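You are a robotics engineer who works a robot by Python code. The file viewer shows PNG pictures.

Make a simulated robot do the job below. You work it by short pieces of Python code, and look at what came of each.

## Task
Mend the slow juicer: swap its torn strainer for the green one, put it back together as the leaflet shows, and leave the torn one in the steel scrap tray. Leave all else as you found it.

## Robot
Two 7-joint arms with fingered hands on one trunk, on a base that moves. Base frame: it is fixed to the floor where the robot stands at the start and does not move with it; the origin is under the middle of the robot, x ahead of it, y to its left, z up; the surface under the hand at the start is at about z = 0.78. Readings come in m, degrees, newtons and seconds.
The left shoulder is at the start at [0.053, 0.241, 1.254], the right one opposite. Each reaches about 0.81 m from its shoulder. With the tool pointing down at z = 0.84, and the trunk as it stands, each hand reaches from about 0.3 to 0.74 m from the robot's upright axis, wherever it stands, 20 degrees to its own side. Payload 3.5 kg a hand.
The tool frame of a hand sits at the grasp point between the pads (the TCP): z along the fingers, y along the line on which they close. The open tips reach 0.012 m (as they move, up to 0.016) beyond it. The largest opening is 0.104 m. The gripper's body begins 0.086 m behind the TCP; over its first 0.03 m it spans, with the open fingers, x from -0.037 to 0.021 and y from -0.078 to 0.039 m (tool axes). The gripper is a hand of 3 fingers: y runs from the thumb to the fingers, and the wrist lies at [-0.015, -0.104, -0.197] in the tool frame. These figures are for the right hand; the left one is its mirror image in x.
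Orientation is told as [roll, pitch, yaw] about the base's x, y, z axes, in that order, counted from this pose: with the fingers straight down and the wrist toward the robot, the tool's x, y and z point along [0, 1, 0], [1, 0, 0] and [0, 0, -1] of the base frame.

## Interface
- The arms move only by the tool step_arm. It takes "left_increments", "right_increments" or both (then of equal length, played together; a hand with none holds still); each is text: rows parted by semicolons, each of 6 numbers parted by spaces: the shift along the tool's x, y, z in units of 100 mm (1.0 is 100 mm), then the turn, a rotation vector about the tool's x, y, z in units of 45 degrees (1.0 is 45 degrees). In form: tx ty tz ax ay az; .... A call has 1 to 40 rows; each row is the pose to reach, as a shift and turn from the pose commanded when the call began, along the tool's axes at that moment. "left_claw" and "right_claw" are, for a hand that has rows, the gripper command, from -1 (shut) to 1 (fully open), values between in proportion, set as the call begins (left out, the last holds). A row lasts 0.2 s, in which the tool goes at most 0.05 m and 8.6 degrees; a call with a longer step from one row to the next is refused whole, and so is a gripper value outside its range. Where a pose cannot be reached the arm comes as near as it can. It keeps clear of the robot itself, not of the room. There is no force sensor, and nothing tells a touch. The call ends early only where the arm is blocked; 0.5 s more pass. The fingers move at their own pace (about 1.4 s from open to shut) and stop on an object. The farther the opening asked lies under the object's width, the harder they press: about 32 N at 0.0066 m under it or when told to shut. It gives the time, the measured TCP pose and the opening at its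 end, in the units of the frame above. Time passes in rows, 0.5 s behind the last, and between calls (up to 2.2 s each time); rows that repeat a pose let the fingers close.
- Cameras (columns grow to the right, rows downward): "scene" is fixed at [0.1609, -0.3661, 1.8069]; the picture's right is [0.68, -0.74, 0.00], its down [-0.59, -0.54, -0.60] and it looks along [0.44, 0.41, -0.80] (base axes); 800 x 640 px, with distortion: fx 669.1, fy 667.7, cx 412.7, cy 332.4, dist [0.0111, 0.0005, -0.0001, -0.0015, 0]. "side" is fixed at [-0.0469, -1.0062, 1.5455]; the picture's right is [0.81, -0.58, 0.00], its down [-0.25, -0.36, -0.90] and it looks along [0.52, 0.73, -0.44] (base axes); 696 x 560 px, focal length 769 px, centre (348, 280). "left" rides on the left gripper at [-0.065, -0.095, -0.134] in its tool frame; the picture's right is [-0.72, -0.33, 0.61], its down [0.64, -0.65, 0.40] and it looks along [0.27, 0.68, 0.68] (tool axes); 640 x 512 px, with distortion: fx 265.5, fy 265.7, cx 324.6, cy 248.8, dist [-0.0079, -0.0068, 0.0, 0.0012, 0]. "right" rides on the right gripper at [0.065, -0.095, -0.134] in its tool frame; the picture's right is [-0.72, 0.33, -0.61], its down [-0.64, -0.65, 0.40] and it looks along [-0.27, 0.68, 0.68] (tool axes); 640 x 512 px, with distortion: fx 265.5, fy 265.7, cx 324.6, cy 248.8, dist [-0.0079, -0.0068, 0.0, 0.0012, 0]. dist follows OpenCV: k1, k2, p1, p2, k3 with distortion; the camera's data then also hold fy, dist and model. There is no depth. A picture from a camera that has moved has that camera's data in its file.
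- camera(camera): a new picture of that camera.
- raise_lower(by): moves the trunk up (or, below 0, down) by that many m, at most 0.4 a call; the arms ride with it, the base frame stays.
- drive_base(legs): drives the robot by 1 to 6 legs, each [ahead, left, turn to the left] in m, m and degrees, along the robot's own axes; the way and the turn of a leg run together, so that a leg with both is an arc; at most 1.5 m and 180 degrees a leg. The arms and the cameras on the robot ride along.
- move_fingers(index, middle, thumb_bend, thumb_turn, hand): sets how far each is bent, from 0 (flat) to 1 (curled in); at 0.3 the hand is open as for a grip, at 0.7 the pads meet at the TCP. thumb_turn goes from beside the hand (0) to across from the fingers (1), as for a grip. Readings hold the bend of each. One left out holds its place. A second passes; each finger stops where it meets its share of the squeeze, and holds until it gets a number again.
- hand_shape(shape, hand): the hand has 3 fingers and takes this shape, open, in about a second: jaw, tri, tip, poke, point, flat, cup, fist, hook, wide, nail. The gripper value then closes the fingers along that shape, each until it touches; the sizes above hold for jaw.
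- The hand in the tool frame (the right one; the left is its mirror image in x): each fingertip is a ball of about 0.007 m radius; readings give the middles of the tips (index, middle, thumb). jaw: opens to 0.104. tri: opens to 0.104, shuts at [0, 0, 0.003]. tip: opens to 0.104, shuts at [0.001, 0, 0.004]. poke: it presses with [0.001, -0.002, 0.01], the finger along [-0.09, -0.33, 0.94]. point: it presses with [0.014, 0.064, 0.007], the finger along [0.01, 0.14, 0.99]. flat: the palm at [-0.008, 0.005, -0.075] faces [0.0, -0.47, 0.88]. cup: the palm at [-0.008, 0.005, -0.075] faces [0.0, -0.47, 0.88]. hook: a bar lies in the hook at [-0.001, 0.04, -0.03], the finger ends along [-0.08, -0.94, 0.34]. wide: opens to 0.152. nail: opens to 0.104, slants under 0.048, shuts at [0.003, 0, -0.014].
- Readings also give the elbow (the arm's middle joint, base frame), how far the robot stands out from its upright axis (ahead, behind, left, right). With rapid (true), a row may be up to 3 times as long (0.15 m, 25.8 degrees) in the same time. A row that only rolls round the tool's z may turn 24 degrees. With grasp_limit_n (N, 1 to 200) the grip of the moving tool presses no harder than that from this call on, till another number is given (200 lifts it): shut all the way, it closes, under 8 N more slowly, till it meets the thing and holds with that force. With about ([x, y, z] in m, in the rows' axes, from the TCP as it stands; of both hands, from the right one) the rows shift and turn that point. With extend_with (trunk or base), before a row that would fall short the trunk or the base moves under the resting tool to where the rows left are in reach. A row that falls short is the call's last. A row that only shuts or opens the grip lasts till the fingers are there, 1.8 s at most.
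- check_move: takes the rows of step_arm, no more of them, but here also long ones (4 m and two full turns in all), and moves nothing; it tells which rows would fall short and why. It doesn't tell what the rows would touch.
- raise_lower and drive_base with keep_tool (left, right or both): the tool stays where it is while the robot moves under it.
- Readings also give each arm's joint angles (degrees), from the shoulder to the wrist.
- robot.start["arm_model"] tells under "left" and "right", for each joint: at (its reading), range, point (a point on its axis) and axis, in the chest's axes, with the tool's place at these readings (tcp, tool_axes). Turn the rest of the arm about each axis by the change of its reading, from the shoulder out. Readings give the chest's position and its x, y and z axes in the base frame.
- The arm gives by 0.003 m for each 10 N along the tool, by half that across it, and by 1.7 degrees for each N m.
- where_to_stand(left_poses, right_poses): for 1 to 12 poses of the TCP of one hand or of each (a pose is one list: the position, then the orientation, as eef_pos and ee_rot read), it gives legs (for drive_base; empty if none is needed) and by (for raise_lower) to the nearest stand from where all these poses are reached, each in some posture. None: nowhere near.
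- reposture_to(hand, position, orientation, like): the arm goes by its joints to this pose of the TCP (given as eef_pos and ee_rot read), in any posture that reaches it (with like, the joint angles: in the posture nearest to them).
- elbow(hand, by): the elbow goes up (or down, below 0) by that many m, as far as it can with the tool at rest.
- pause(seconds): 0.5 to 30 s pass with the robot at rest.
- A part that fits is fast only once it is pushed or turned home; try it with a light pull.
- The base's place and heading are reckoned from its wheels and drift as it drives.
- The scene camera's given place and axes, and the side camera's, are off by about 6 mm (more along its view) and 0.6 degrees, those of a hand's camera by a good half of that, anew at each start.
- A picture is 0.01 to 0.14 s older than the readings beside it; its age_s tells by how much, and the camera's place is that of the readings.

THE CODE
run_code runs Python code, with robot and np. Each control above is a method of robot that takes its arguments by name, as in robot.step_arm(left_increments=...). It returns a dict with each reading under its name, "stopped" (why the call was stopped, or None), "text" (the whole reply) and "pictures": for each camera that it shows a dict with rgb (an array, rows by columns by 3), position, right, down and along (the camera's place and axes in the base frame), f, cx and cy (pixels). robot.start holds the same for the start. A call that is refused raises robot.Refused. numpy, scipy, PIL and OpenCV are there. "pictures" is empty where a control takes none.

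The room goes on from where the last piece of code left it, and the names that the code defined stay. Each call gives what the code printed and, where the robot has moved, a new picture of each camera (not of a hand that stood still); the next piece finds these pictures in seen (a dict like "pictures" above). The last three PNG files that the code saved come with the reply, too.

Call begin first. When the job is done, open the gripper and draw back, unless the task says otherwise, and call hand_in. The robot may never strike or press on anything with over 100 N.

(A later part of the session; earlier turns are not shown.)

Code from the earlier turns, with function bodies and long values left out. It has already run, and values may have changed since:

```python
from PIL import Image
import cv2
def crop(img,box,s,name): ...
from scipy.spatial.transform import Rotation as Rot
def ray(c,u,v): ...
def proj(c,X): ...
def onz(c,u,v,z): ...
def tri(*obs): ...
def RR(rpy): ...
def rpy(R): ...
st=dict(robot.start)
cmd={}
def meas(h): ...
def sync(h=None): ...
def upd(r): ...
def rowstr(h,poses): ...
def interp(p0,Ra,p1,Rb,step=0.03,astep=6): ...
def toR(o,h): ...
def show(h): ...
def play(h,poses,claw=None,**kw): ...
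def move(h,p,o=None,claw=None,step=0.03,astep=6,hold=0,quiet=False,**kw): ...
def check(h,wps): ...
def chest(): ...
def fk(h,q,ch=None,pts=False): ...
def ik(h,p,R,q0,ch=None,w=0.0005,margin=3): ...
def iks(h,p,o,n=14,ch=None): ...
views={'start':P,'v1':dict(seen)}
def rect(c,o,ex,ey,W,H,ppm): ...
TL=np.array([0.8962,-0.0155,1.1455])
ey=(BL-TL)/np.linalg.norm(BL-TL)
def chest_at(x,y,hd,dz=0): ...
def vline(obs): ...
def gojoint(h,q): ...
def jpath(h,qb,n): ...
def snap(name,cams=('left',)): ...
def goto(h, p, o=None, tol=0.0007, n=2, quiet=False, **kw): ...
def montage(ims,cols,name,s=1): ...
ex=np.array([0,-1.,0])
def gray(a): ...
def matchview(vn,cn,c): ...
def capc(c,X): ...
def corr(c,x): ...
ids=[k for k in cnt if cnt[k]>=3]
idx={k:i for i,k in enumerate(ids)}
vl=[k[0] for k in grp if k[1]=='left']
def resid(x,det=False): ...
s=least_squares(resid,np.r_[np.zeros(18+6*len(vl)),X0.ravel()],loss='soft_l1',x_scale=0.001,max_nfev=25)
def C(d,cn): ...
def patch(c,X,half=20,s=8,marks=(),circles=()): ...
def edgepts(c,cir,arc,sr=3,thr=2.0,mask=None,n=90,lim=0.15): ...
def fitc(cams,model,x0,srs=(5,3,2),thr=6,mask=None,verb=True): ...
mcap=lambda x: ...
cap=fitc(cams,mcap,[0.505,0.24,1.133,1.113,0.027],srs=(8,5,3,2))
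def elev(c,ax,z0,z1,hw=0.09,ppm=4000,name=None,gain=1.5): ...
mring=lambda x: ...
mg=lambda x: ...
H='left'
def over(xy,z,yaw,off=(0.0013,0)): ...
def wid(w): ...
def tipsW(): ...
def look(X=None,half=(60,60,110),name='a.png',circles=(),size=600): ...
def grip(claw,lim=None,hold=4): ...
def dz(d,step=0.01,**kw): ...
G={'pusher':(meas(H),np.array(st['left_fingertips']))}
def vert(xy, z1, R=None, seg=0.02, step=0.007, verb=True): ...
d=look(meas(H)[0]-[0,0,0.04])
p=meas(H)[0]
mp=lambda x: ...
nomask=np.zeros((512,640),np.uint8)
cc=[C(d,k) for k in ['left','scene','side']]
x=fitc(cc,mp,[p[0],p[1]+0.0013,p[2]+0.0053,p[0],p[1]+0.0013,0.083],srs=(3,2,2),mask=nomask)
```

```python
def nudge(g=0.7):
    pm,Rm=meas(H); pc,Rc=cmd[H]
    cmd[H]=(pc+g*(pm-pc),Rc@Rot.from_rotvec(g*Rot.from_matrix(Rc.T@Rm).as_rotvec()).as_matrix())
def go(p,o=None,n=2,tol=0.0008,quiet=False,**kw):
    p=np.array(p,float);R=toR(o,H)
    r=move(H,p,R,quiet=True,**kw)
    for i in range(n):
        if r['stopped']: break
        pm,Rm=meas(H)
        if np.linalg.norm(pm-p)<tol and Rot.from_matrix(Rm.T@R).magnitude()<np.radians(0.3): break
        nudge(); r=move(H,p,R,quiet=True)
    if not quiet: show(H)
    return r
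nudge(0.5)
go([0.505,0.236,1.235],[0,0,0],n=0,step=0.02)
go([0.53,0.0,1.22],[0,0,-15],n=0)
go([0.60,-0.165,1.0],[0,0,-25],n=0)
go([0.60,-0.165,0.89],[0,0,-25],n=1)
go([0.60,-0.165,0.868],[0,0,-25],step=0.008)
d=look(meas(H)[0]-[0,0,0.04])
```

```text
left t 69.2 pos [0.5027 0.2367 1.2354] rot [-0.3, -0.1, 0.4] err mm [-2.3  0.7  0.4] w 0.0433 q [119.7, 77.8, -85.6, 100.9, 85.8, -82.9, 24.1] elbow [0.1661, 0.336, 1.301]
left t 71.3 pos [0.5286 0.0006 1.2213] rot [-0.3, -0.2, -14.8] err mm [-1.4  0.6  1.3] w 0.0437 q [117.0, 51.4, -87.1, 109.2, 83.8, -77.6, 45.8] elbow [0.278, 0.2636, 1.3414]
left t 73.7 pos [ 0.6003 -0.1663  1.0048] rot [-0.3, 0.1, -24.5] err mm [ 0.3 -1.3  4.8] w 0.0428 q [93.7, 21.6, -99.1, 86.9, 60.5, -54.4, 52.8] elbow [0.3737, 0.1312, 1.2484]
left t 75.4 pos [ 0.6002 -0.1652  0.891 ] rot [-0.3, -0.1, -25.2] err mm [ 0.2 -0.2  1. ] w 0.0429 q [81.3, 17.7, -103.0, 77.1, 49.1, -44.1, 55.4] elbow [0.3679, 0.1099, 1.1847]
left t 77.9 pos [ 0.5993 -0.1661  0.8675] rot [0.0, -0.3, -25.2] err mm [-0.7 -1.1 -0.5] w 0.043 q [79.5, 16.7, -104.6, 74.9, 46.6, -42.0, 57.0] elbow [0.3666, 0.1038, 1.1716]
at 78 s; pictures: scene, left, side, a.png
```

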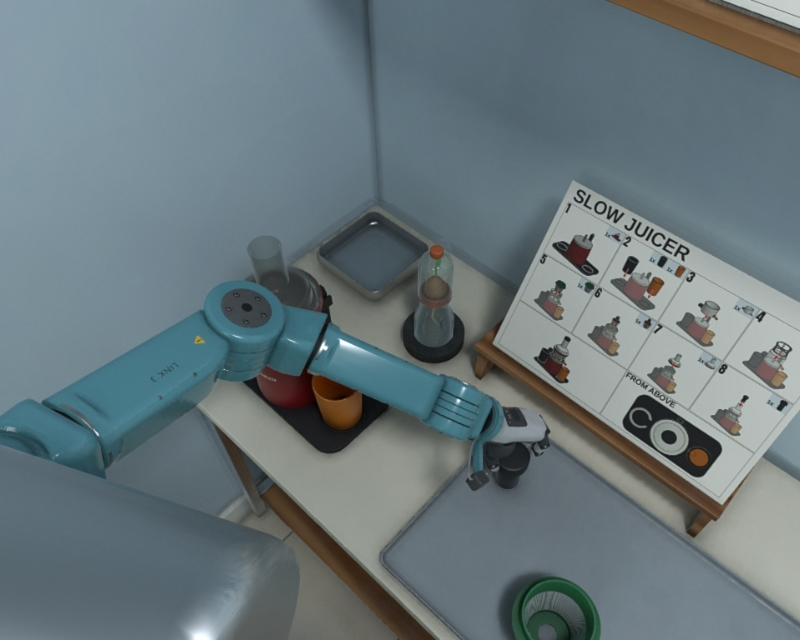

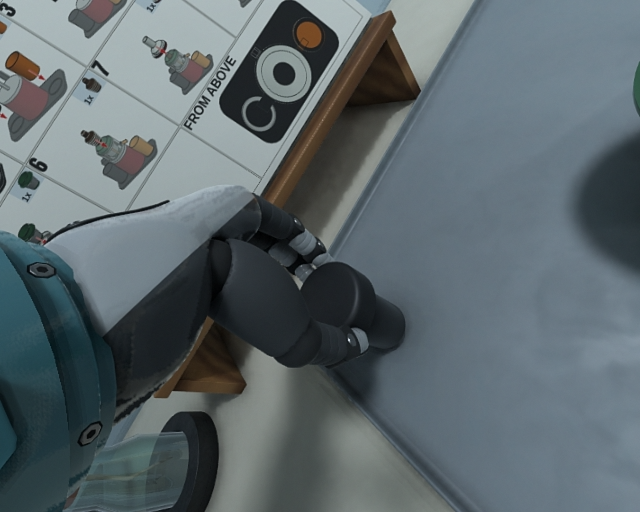

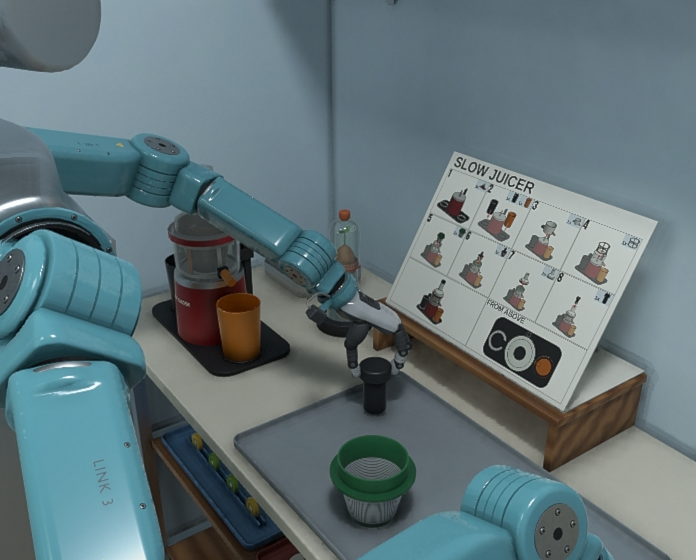

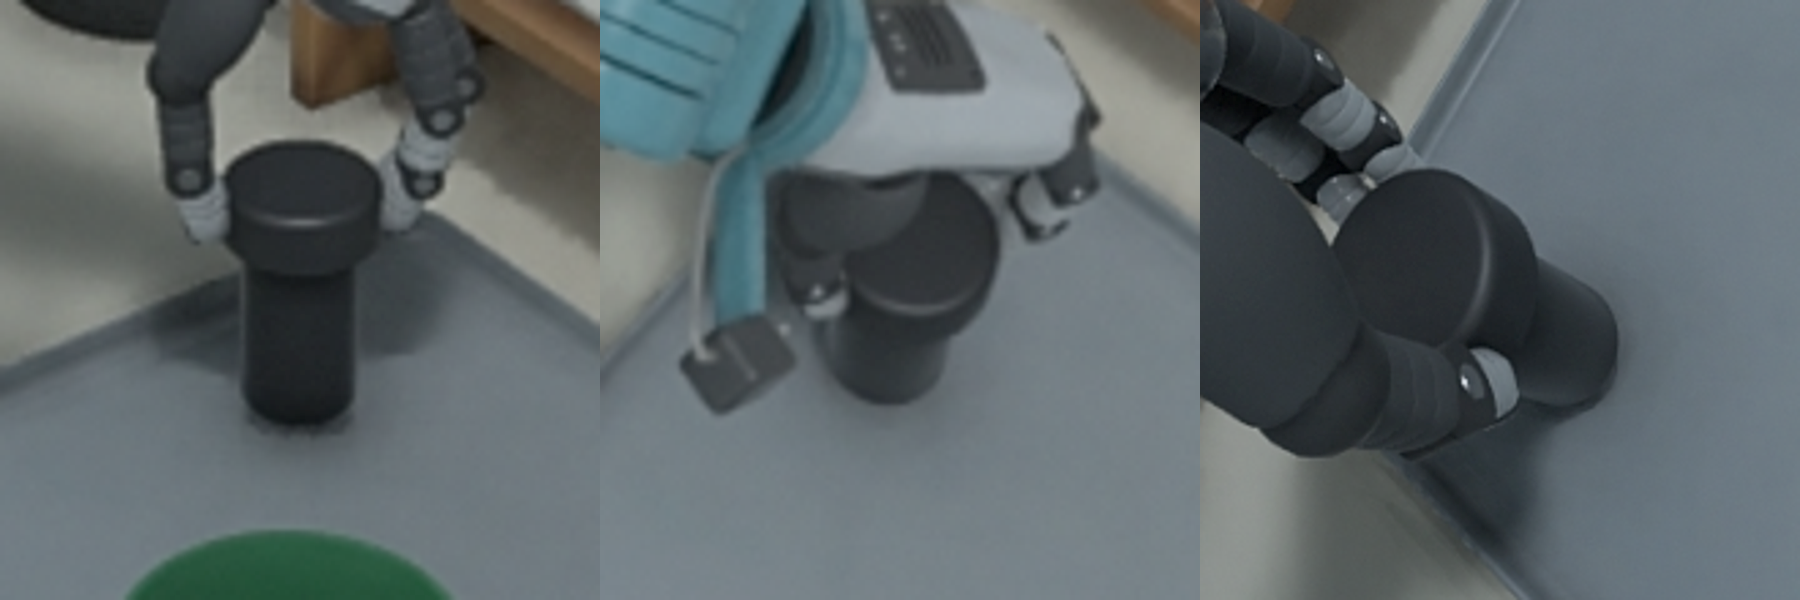

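```python
def shift(a,b,u,v,hw=10,s=10):
    A=gray(a);B=gray(b);u=int(u);v=int(v)
    res=cv2.matchTemplate(B[v-hw-s:v+hw+s+1,u-hw-s:u+hw+s+1],A[v-hw:v+hw+1,u-hw:u+hw+1],cv2.TM_CCOEFF_NORMED)
    j,i=np.unravel_index(res.argmax(),res.shape)
    if min(i,j)==0 or max(i,j)==2*s: return np.array([i-s,j-s],float)
    dx=0.5*(res[j,i-1]-res[j,i+1])/(res[j,i-1]-2*res[j,i]+res[j,i+1]);dy=0.5*(res[j-1,i]-res[j+1,i])/(res[j-1,i]-2*res[j,i]+res[j+1,i])
    return np.array([i-s+dx,j-s+dy])
def descend(n,d,Xside,uvleft,hws=14,hwl=22,lagstop=0.0018):
    a=snap('tmp',('left','side')); c=C(a,'side'); u,v=proj(c,Xside)[0]; k=(proj(c,np.array(Xside)-[0,0,0.001])[0]-[u,v])[1]
    e0=meas(H)[0][2]-cmd[H][0][2]; z0=cmd[H][0][2]
    for i in range(n):
        r=move(H,cmd[H][0]-[0,0,d],quiet=True,step=0.002); b=snap('tmp',('left','side'))
        s1=shift(a['side']['rgb'],b['side']['rgb'],u,v,hws,14)/k; s2=shift(a['left']['rgb'],b['left']['rgb'],*uvleft,hwl)
        lag=meas(H)[0][2]-cmd[H][0][2]-e0
        print('cmd down %.1f'%((z0-cmd[H][0][2])*1000),st['left_eef_pos'],st['left_ee_rot'],'lag %.1f'%(lag*1000),'side mm',np.round(s1,1),'in-hand px',np.round(s2,1))
        if r['stopped'] or lag>lagstop or np.linalg.norm(s2)>1.6: break
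p=meas(H)[0]
descend(7,0.0015,p-[0,0,0.012],(355,285))
```

```text
cmd down 1.5 [0.5989, -0.1672, 0.8669] [0.0, -0.3, -25.2] lag 0.9 side mm [-0.1  2.1] in-hand px [0. 0.]
cmd down 3.0 [0.5999, -0.166, 0.8642] [0.0, -0.3, -25.2] lag -0.3 side mm [-0.1  3.7] in-hand px [-0.9  0.1]
cmd down 4.5 [0.5998, -0.1653, 0.8629] [0.0, -0.3, -25.2] lag -0.1 side mm [-0.1  5.3] in-hand px [-0.9  0.1]
cmd down 6.0 [0.5978, -0.1648, 0.8627] [0.0, -0.3, -25.2] lag 1.2 side mm [-1.4  5.5] in-hand px [-1.   0.1]
cmd down 7.5 [0.5979, -0.165, 0.8624] [0.0, -0.3, -25.2] lag 2.4 side mm [-1.3  5.5] in-hand px [-1.1  0.2]
at 81 s; pictures: scene, left, side
```

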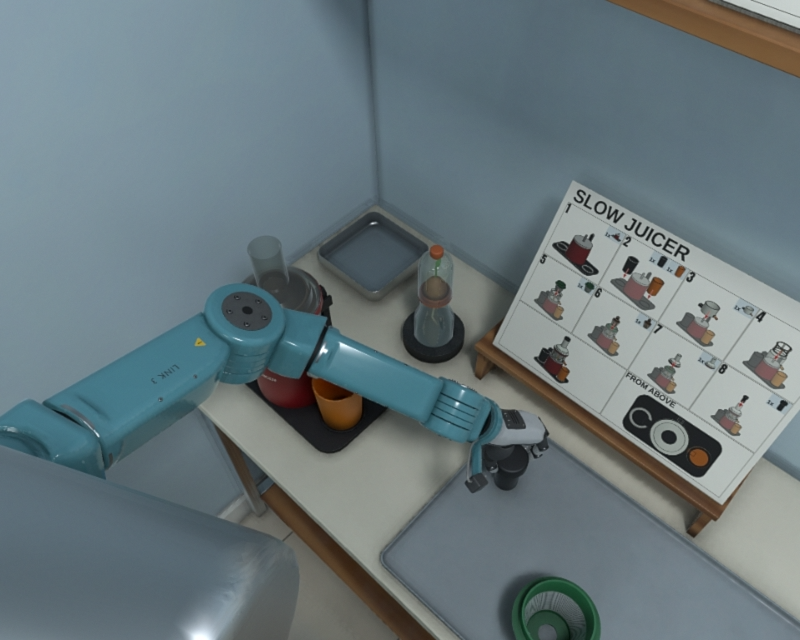

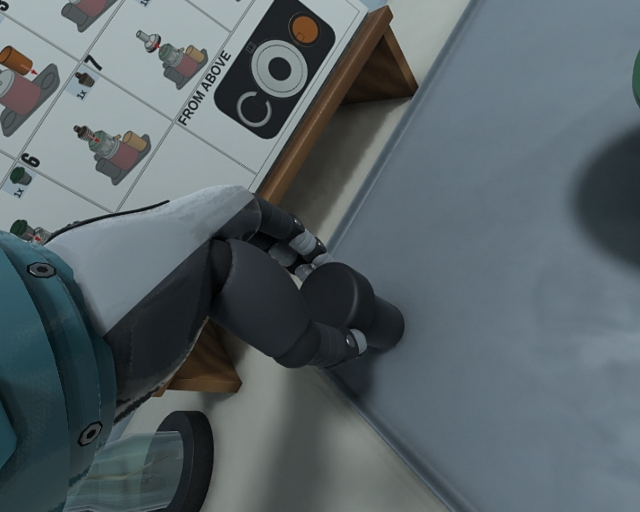

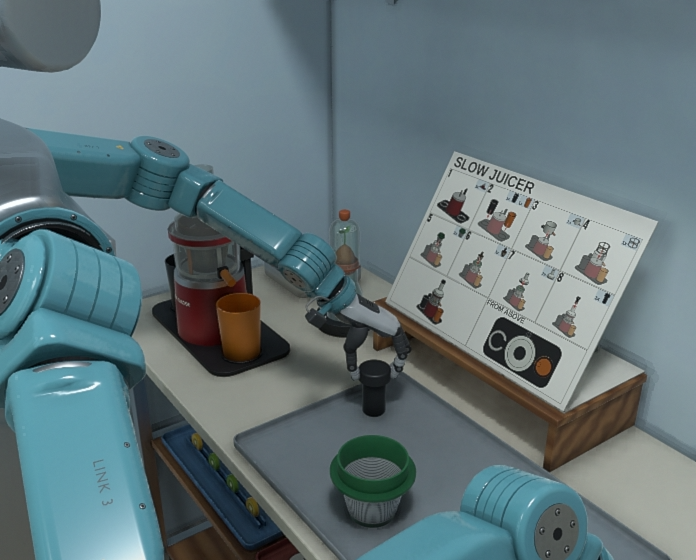

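```python
ZM=0.786
move(H,cmd[H][0]+[0,0,0.002],quiet=True)
PL={'pusher':meas(H)}
grip(wid(0.058),hold=2); grip(wid(0.08),hold=2)
go(cmd[H][0]+[0,0,0.06],n=0,step=0.015)
d=look(PL['pusher'][0]-[0,0,0.04]); views['pusher_down']=d
```

```text
w 0.0586 [[-0.0058, 0.0356, 0.0039], [0.0104, 0.0362, 0.0035], [0.0001, -0.0374, 0.0036]] [0.48, 0.47, 0.47, 1.0] [0.5978, -0.1656, 0.8602] [0.0, -0.3, -25.2]
w 0.0817 [[-0.006, 0.0467, 0.0037], [0.0116, 0.047, 0.0039], [-0.0004, -0.0485, 0.0027]] [0.39, 0.39, 0.39, 0.99] [0.5979, -0.1655, 0.8602] [0.0, -0.3, -25.2]
left t 85.1 pos [ 0.5973 -0.1649  0.9226] rot [-0.1, 0.0, -25.0] err mm [-2.7  0.1  0.1] w 0.0817 q [84.9, 19.5, -102.5, 81.7, 51.4, -47.4, 55.7] elbow [0.3704, 0.1205, 1.2024]
at 85 s; pictures: scene, left, side, a.png
```

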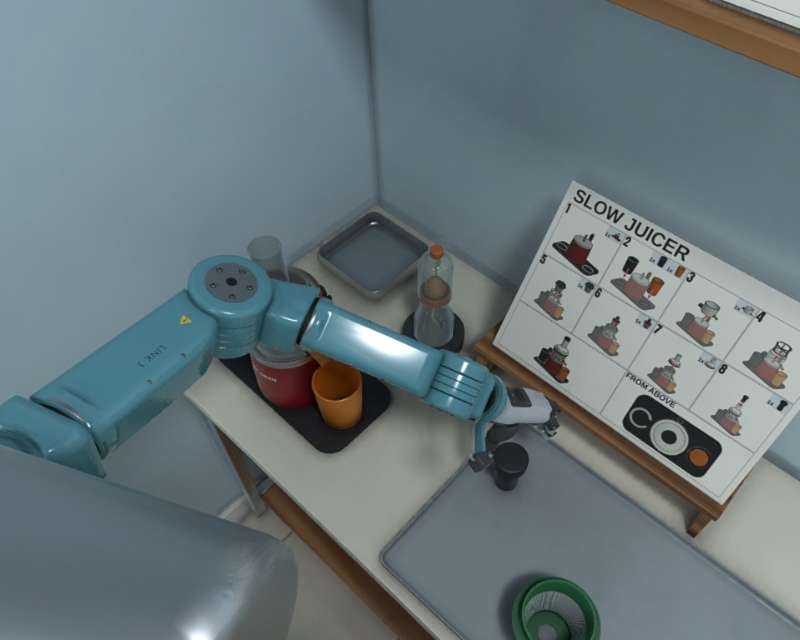

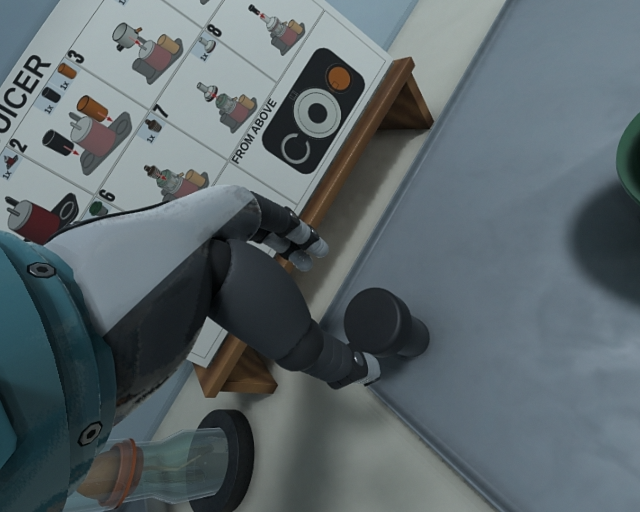

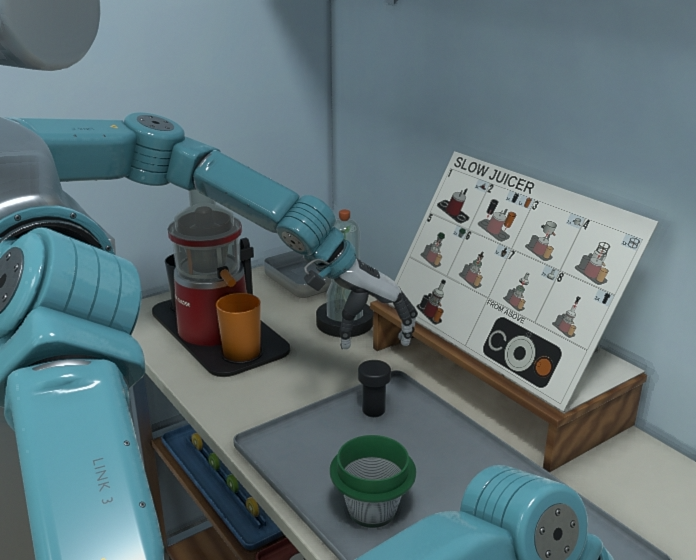

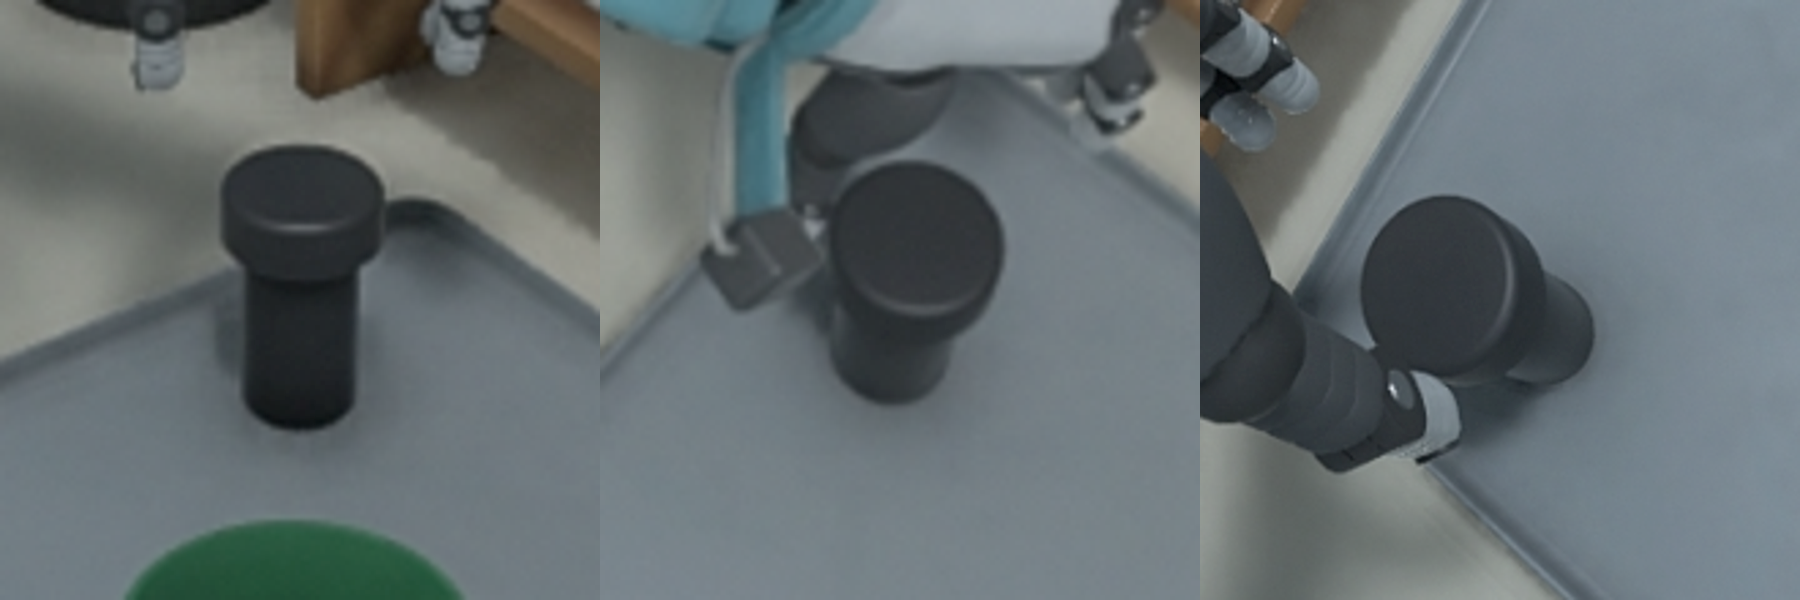

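```python
AX=np.array([0.5025,0.238])
go([0.56,-0.1,1.1],[0,0,-15],n=0,step=0.04)
go([0.52,0.05,1.2],[0,0,-5],n=0,step=0.04)
go(*over(AX,1.18,0),step=0.04)
d=snap('lid_top',('left','scene','side'))
cc=[C(d,k) for k in ['left','scene','side']]
x=fitc(cc,lambda x:[((x[0],x[1],x[2],x[3]),'far')],[0.5025,0.2376,1.1177,0.0235],srs=(2,2),thr=3)
go(*over(AX,1.097,0),step=0.012)
look();
```

```text
left t 86.5 pos [ 0.5576 -0.1037  1.0968] rot [0.0, -0.1, -15.1] err mm [-2.4 -3.7 -3.2] w 0.0817 q [104.4, 34.5, -95.0, 106.0, 65.1, -68.9, 63.0] elbow [0.3437, 0.1934, 1.3002]
left t 88.0 pos [0.5203 0.046  1.2002] rot [0.0, -0.1, -5.1] err mm [ 0.3 -4.   0.2] w 0.0817 q [114.7, 58.3, -87.6, 114.7, 78.3, -80.2, 52.9] elbow [0.2546, 0.2849, 1.3244]
left t 90.3 pos [0.5036 0.2366 1.1803] rot [0.0, 0.1, -0.1] err mm [ 1.1 -0.1  0.3] w 0.0817 q [111.2, 81.9, -86.1, 106.4, 82.2, -75.1, 25.6] elbow [0.1498, 0.3426, 1.2845]
[0.5021 0.2368 1.1179 0.0247] n 116 med 0.26
left t 92.6 pos [0.5021 0.2373 1.097 ] rot [0.0, 0.1, -0.1] err mm [-0.4  0.6  0. ] w 0.0817 q [101.1, 85.4, -90.7, 110.5, 75.3, -62.0, 29.0] elbow [0.1334, 0.3442, 1.2713]
at 93 s; pictures: scene, left, side, a.png
```

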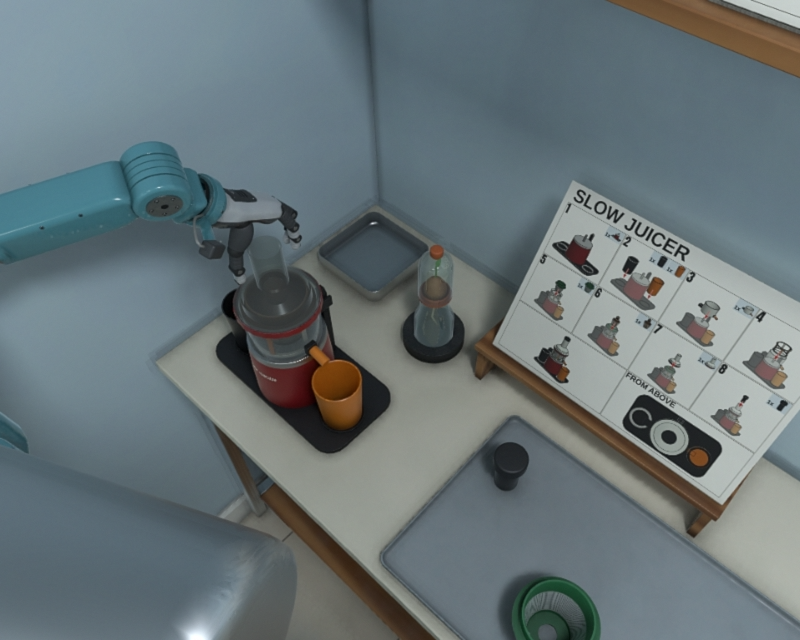

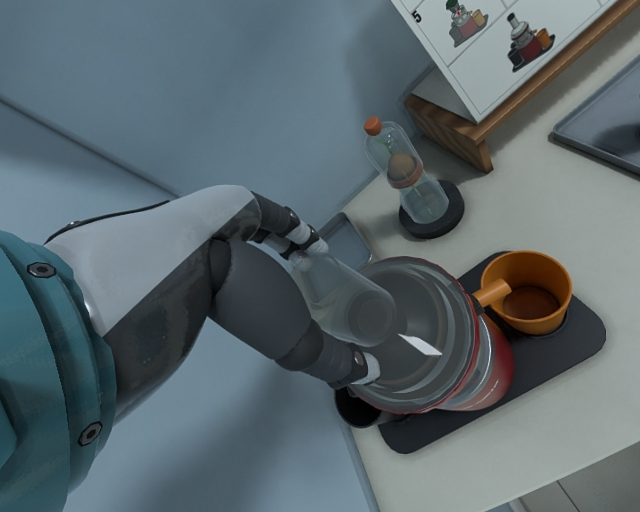

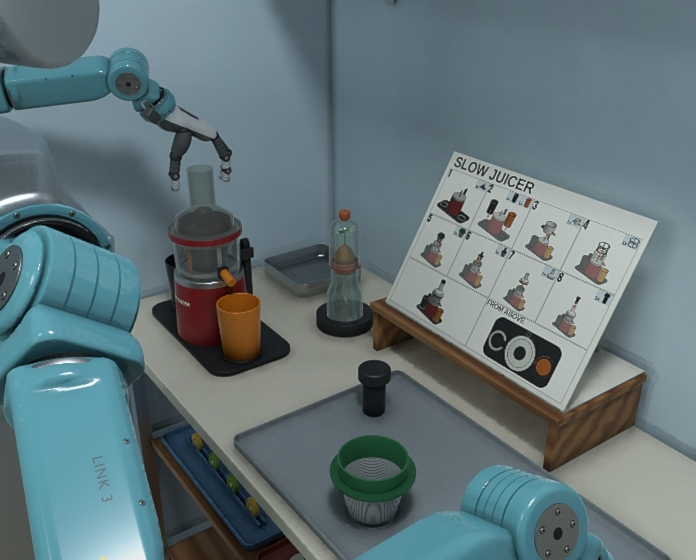

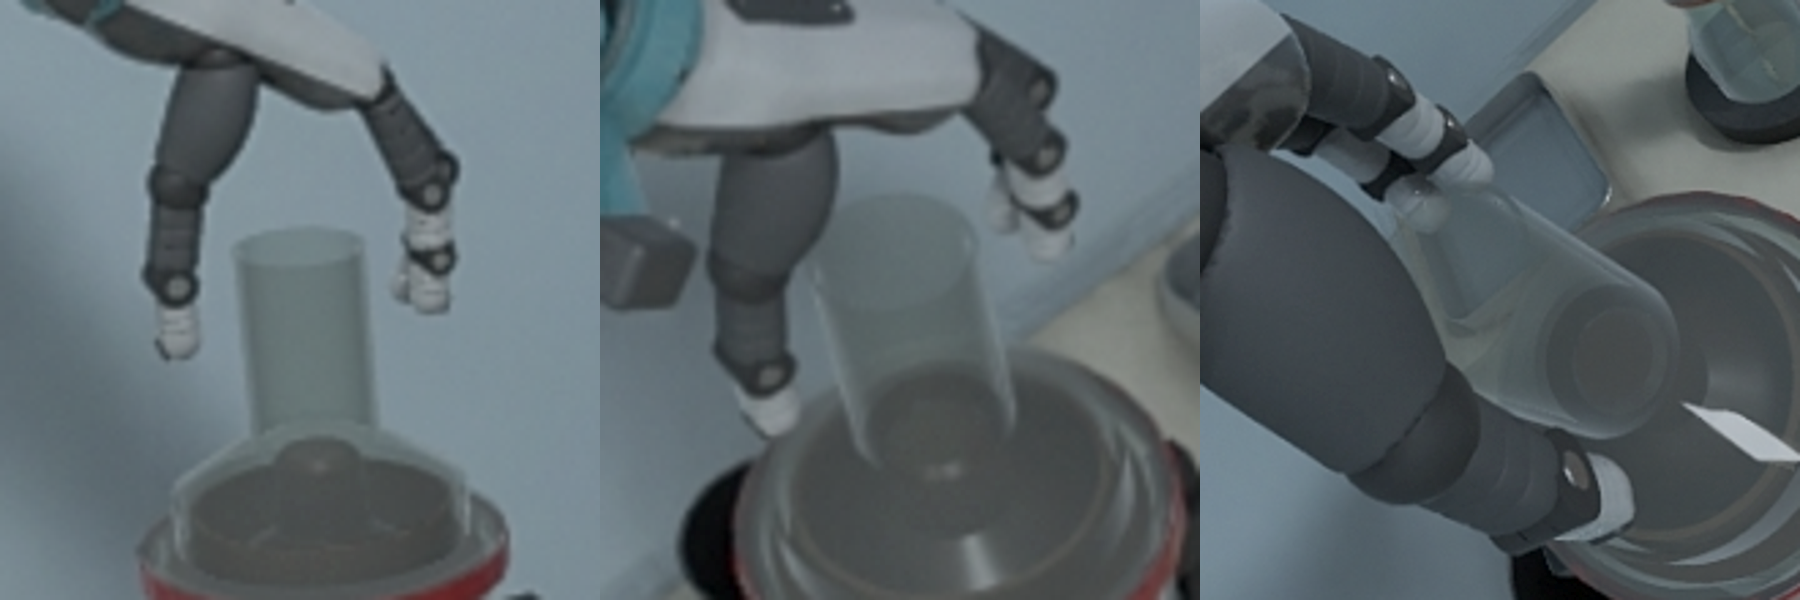

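```python
OFF=(0.0016,-0.0012)
go(*over(AX,1.097,0,OFF),n=1)
views['lid_seated']=snap('tmp',('left','scene','side'))
grip(-1,18)
G['lid']=(meas(H),np.array(st['left_fingertips']))
for i in range(3): move(H,cmd[H][0]+[0,0,0.004],step=0.002)
print(st['left_fingertips'])
look(meas(H)[0]-[0,0,0.09],half=(75,75,130));
```

```text
left t 93.7 pos [0.503  0.2342 1.0966] rot [0.0, 0.1, -0.1] err mm [-0.7 -2.2 -0.4] w 0.0817 q [101.0, 85.0, -90.7, 110.5, 75.1, -62.1, 29.5] elbow [0.1351, 0.3446, 1.269]
w 0.0383 [[-0.006, 0.0249, 0.0046], [0.0098, 0.0247, 0.0041], [-0.0016, -0.031, 0.0028]] [0.56, 0.56, 0.55, 1.0] [0.5038, 0.2334, 1.0976] [0.0, 0.1, -0.1]
left t 97.1 pos [0.5022 0.2344 1.0987] rot [0.0, 0.1, -0.1] err mm [-1.5 -2.  -2.3] w 0.0373 q [101.1, 85.1, -90.4, 110.8, 75.1, -62.4, 29.7] elbow [0.1388, 0.348, 1.2713]
left t 97.8 pos [0.5031 0.2348 1.102 ] rot [0.0, 0.1, -0.1] err mm [-0.6 -1.6 -3. ] w 0.0367 q [101.4, 84.9, -90.0, 110.6, 75.5, -63.1, 29.5] elbow [0.1361, 0.3464, 1.2706]
left t 98.7 pos [0.502  0.2345 1.1082] rot [0.0, 0.0, -0.1] err mm [-1.7 -1.9 -0.8] w 0.0367 q [101.9, 84.9, -89.4, 110.7, 76.0, -64.0, 29.3] elbow [0.1361, 0.3464, 1.2706]
[[-0.006, 0.0239, 0.0045], [0.0108, 0.0255, 0.0048], [-0.0016, -0.031, 0.0028]]
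at 99 s; pictures: scene, left, side, a.png
```

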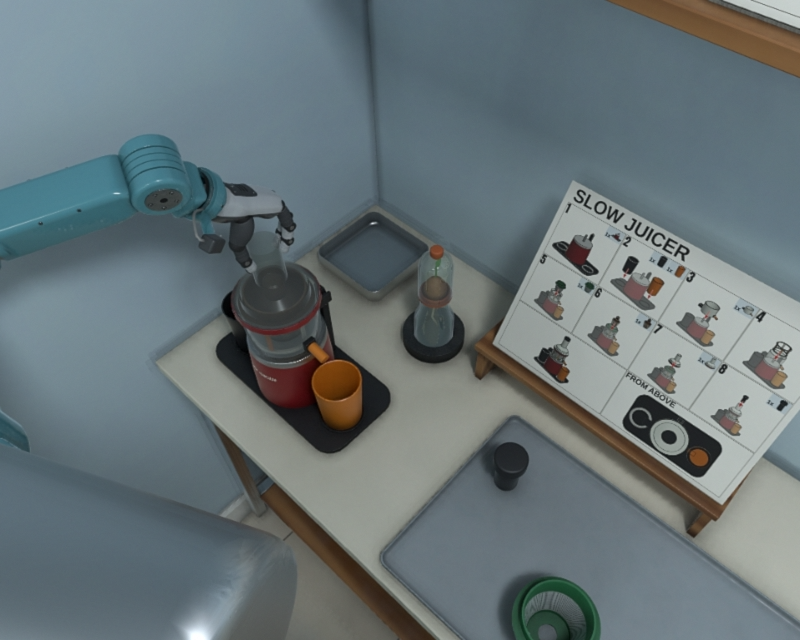

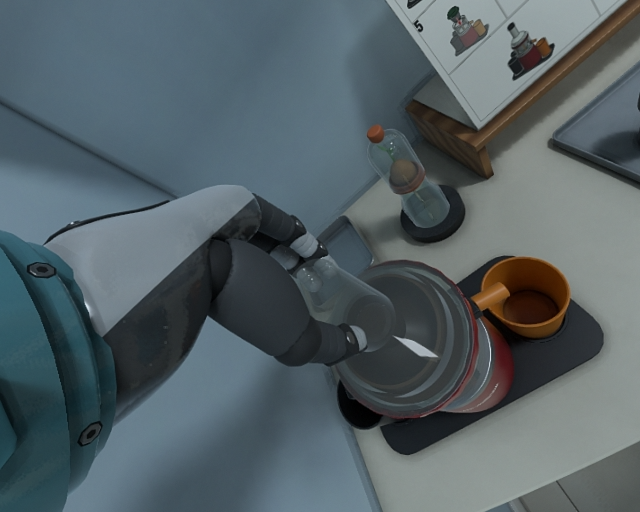

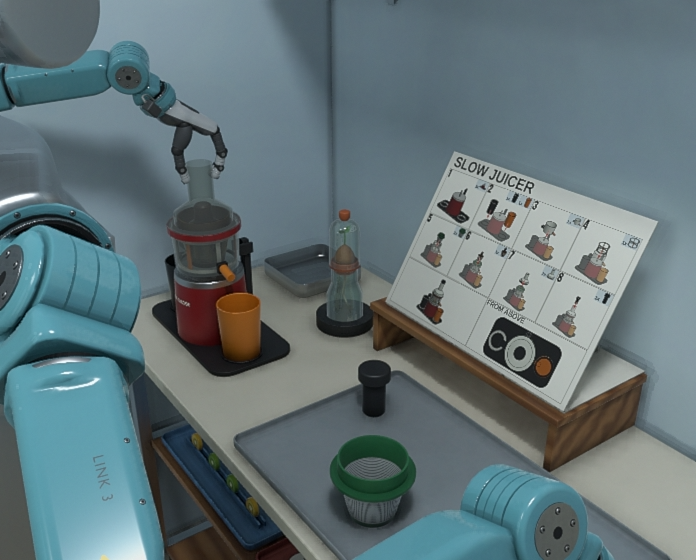

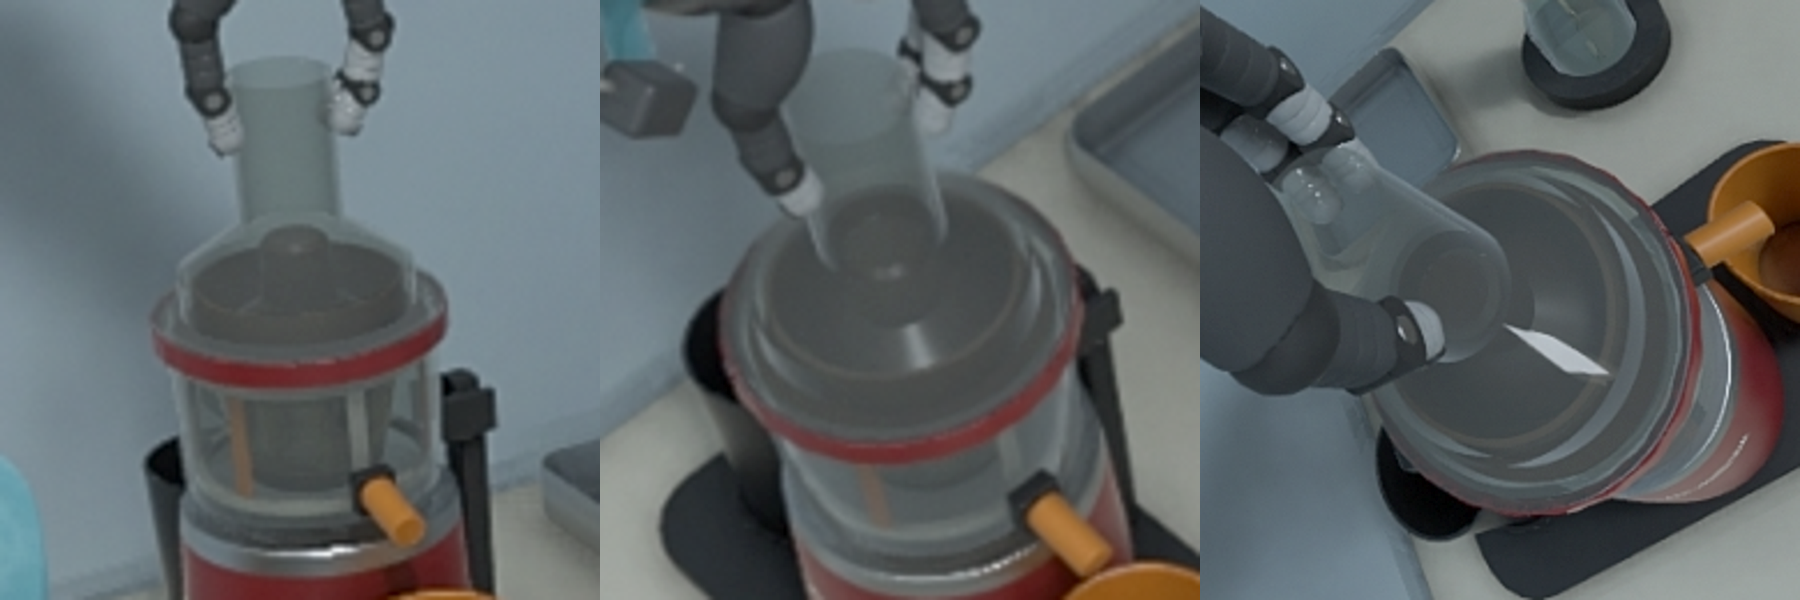

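```python
a=views['lid_seated']; b=views['tmp']; views['lid_up1']=b
e1=elev(C(a,'side'),AX,0.86,1.07,ppm=4500); e2=elev(C(b,'side'),AX,0.86,1.07,ppm=4500)
Image.fromarray(np.hstack([e1,e2])).save('a.png')
for nm,(u,v) in {'spout':(228,277),'ring':(205,241),'bracket':(247,252),'base':(200,290),'knob':(204,211)}.items():
    print(nm,shift(a['side']['rgb'],b['side']['rgb'],u,v,7,9))
```

```text
spout [-0.8771 -4.8389]
ring [-1.5494 -4.9518]
bracket [-0.5624 -5.0865]
base [-0.0234  0.295 ]
knob [-0.9705 -5.1714]
at 99 s; pictures: a.png
```

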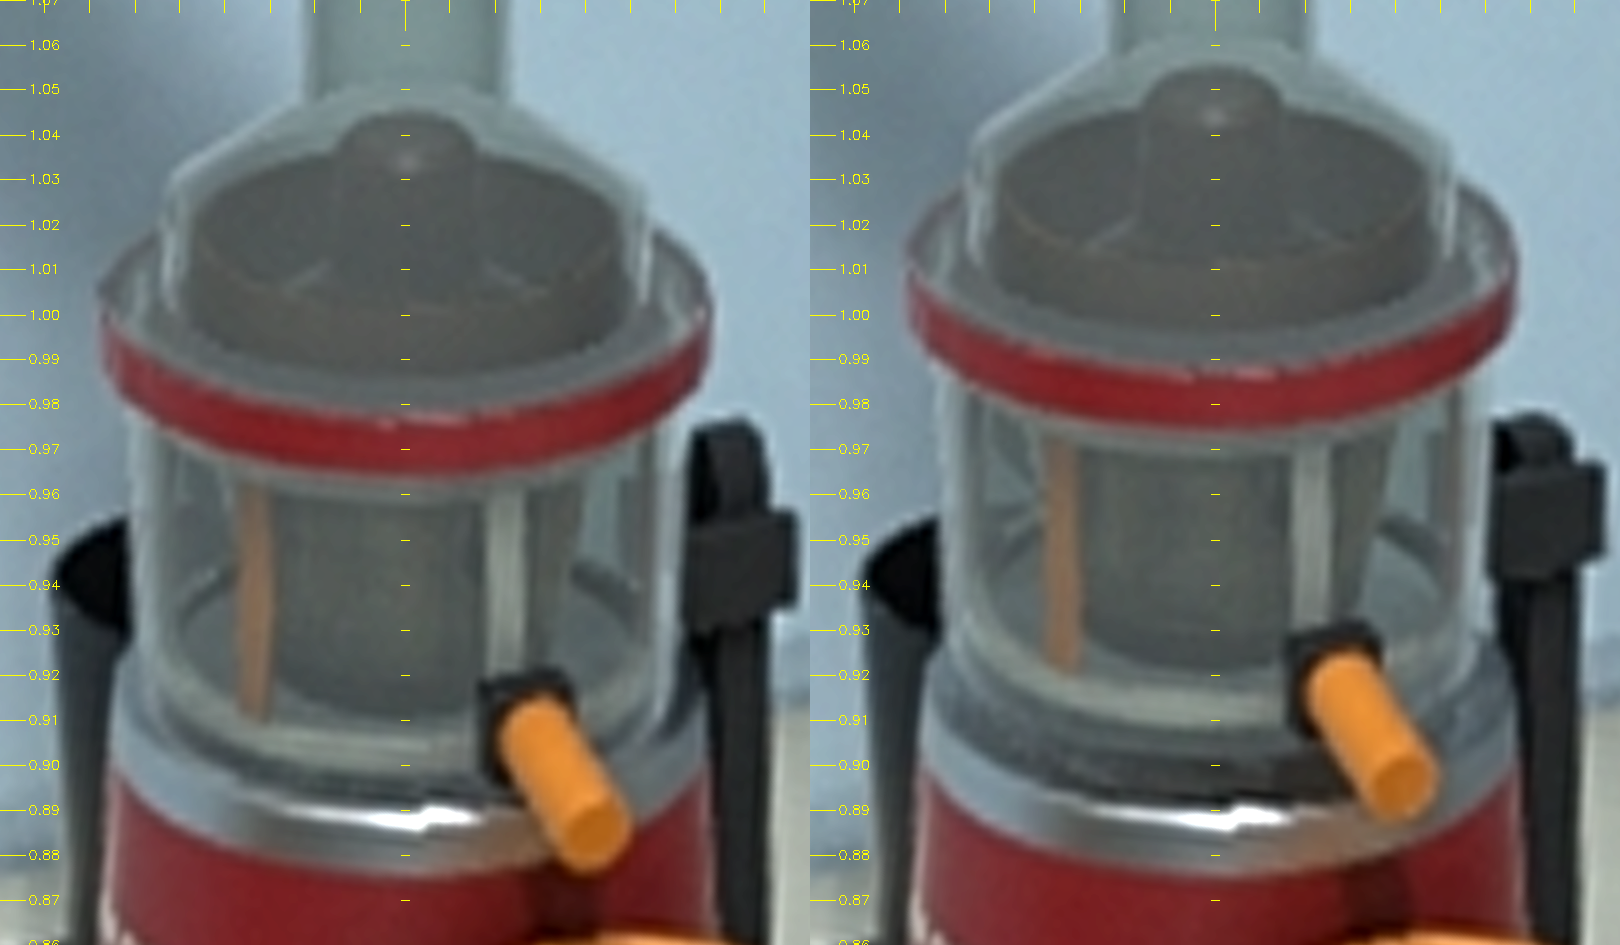

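```python
for i in range(3): move(H,cmd[H][0]-[0,0,0.004],step=0.002)
b=snap('tmp',('left','scene','side'))
for nm,(u,v) in {'spout':(228,277),'ring':(205,241),'bracket':(247,252),'base':(200,290),'knob':(204,211)}.items():
    print(nm,shift(a['side']['rgb'],b['side']['rgb'],u,v,7,9))
c=C(views['pusher_down'],'left')
X=np.array([s.x[18+6*len(vl):].reshape(-1,3)[idx[k]] for k in ids if k<100]); m=X.mean(0); n=np.linalg.svd(X-m)[2][2]; 
TL2=TL-n*((TL-m)@n); ey2=ey-n*(ey@n); ex2=ex-n*(ex@n)
Image.fromarray(rect(c,TL2+ey2*0.115+ex2*0.1,ex2,ey2,0.32,0.11,5500)).save('a.png')
crop(views['lid_top']['left']['rgb'],(350,250,560,440),7,'b.png')
crop(views['c0']['left']['rgb'],(250,360,420,510),8,'c.png')
```

```text
left t 99.3 pos [0.5041 0.234  1.1062] rot [0.0, 0.1, -0.1] err mm [ 0.4 -2.4  1.2] w 0.0367 q [101.6, 84.7, -89.5, 110.6, 75.8, -63.7, 29.4] elbow [0.139, 0.3472, 1.2701]
left t 100.0 pos [0.5032 0.235  1.1011] rot [0.0, 0.1, -0.1] err mm [-0.5 -1.4  0.1] w 0.0367 q [101.0, 84.9, -89.8, 110.7, 75.3, -62.9, 29.6] elbow [0.1422, 0.3439, 1.2713]
left t 100.6 pos [0.5052 0.2333 1.0983] rot [0.0, 0.1, 0.0] err mm [ 1.5 -3.1  1.3] w 0.0369 q [100.5, 84.7, -90.0, 110.4, 75.0, -62.3, 29.7] elbow [0.1392, 0.346, 1.2716]
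spout [-0.1042  0.1318]
ring [-0.1318 -0.0283]
bracket [ 0.1205 -0.005 ]
base [-0.0102  0.2873]
knob [ 0.0107 -0.1095]
at 101 s; pictures: scene, left, side, a.png, b.png, c.png
```

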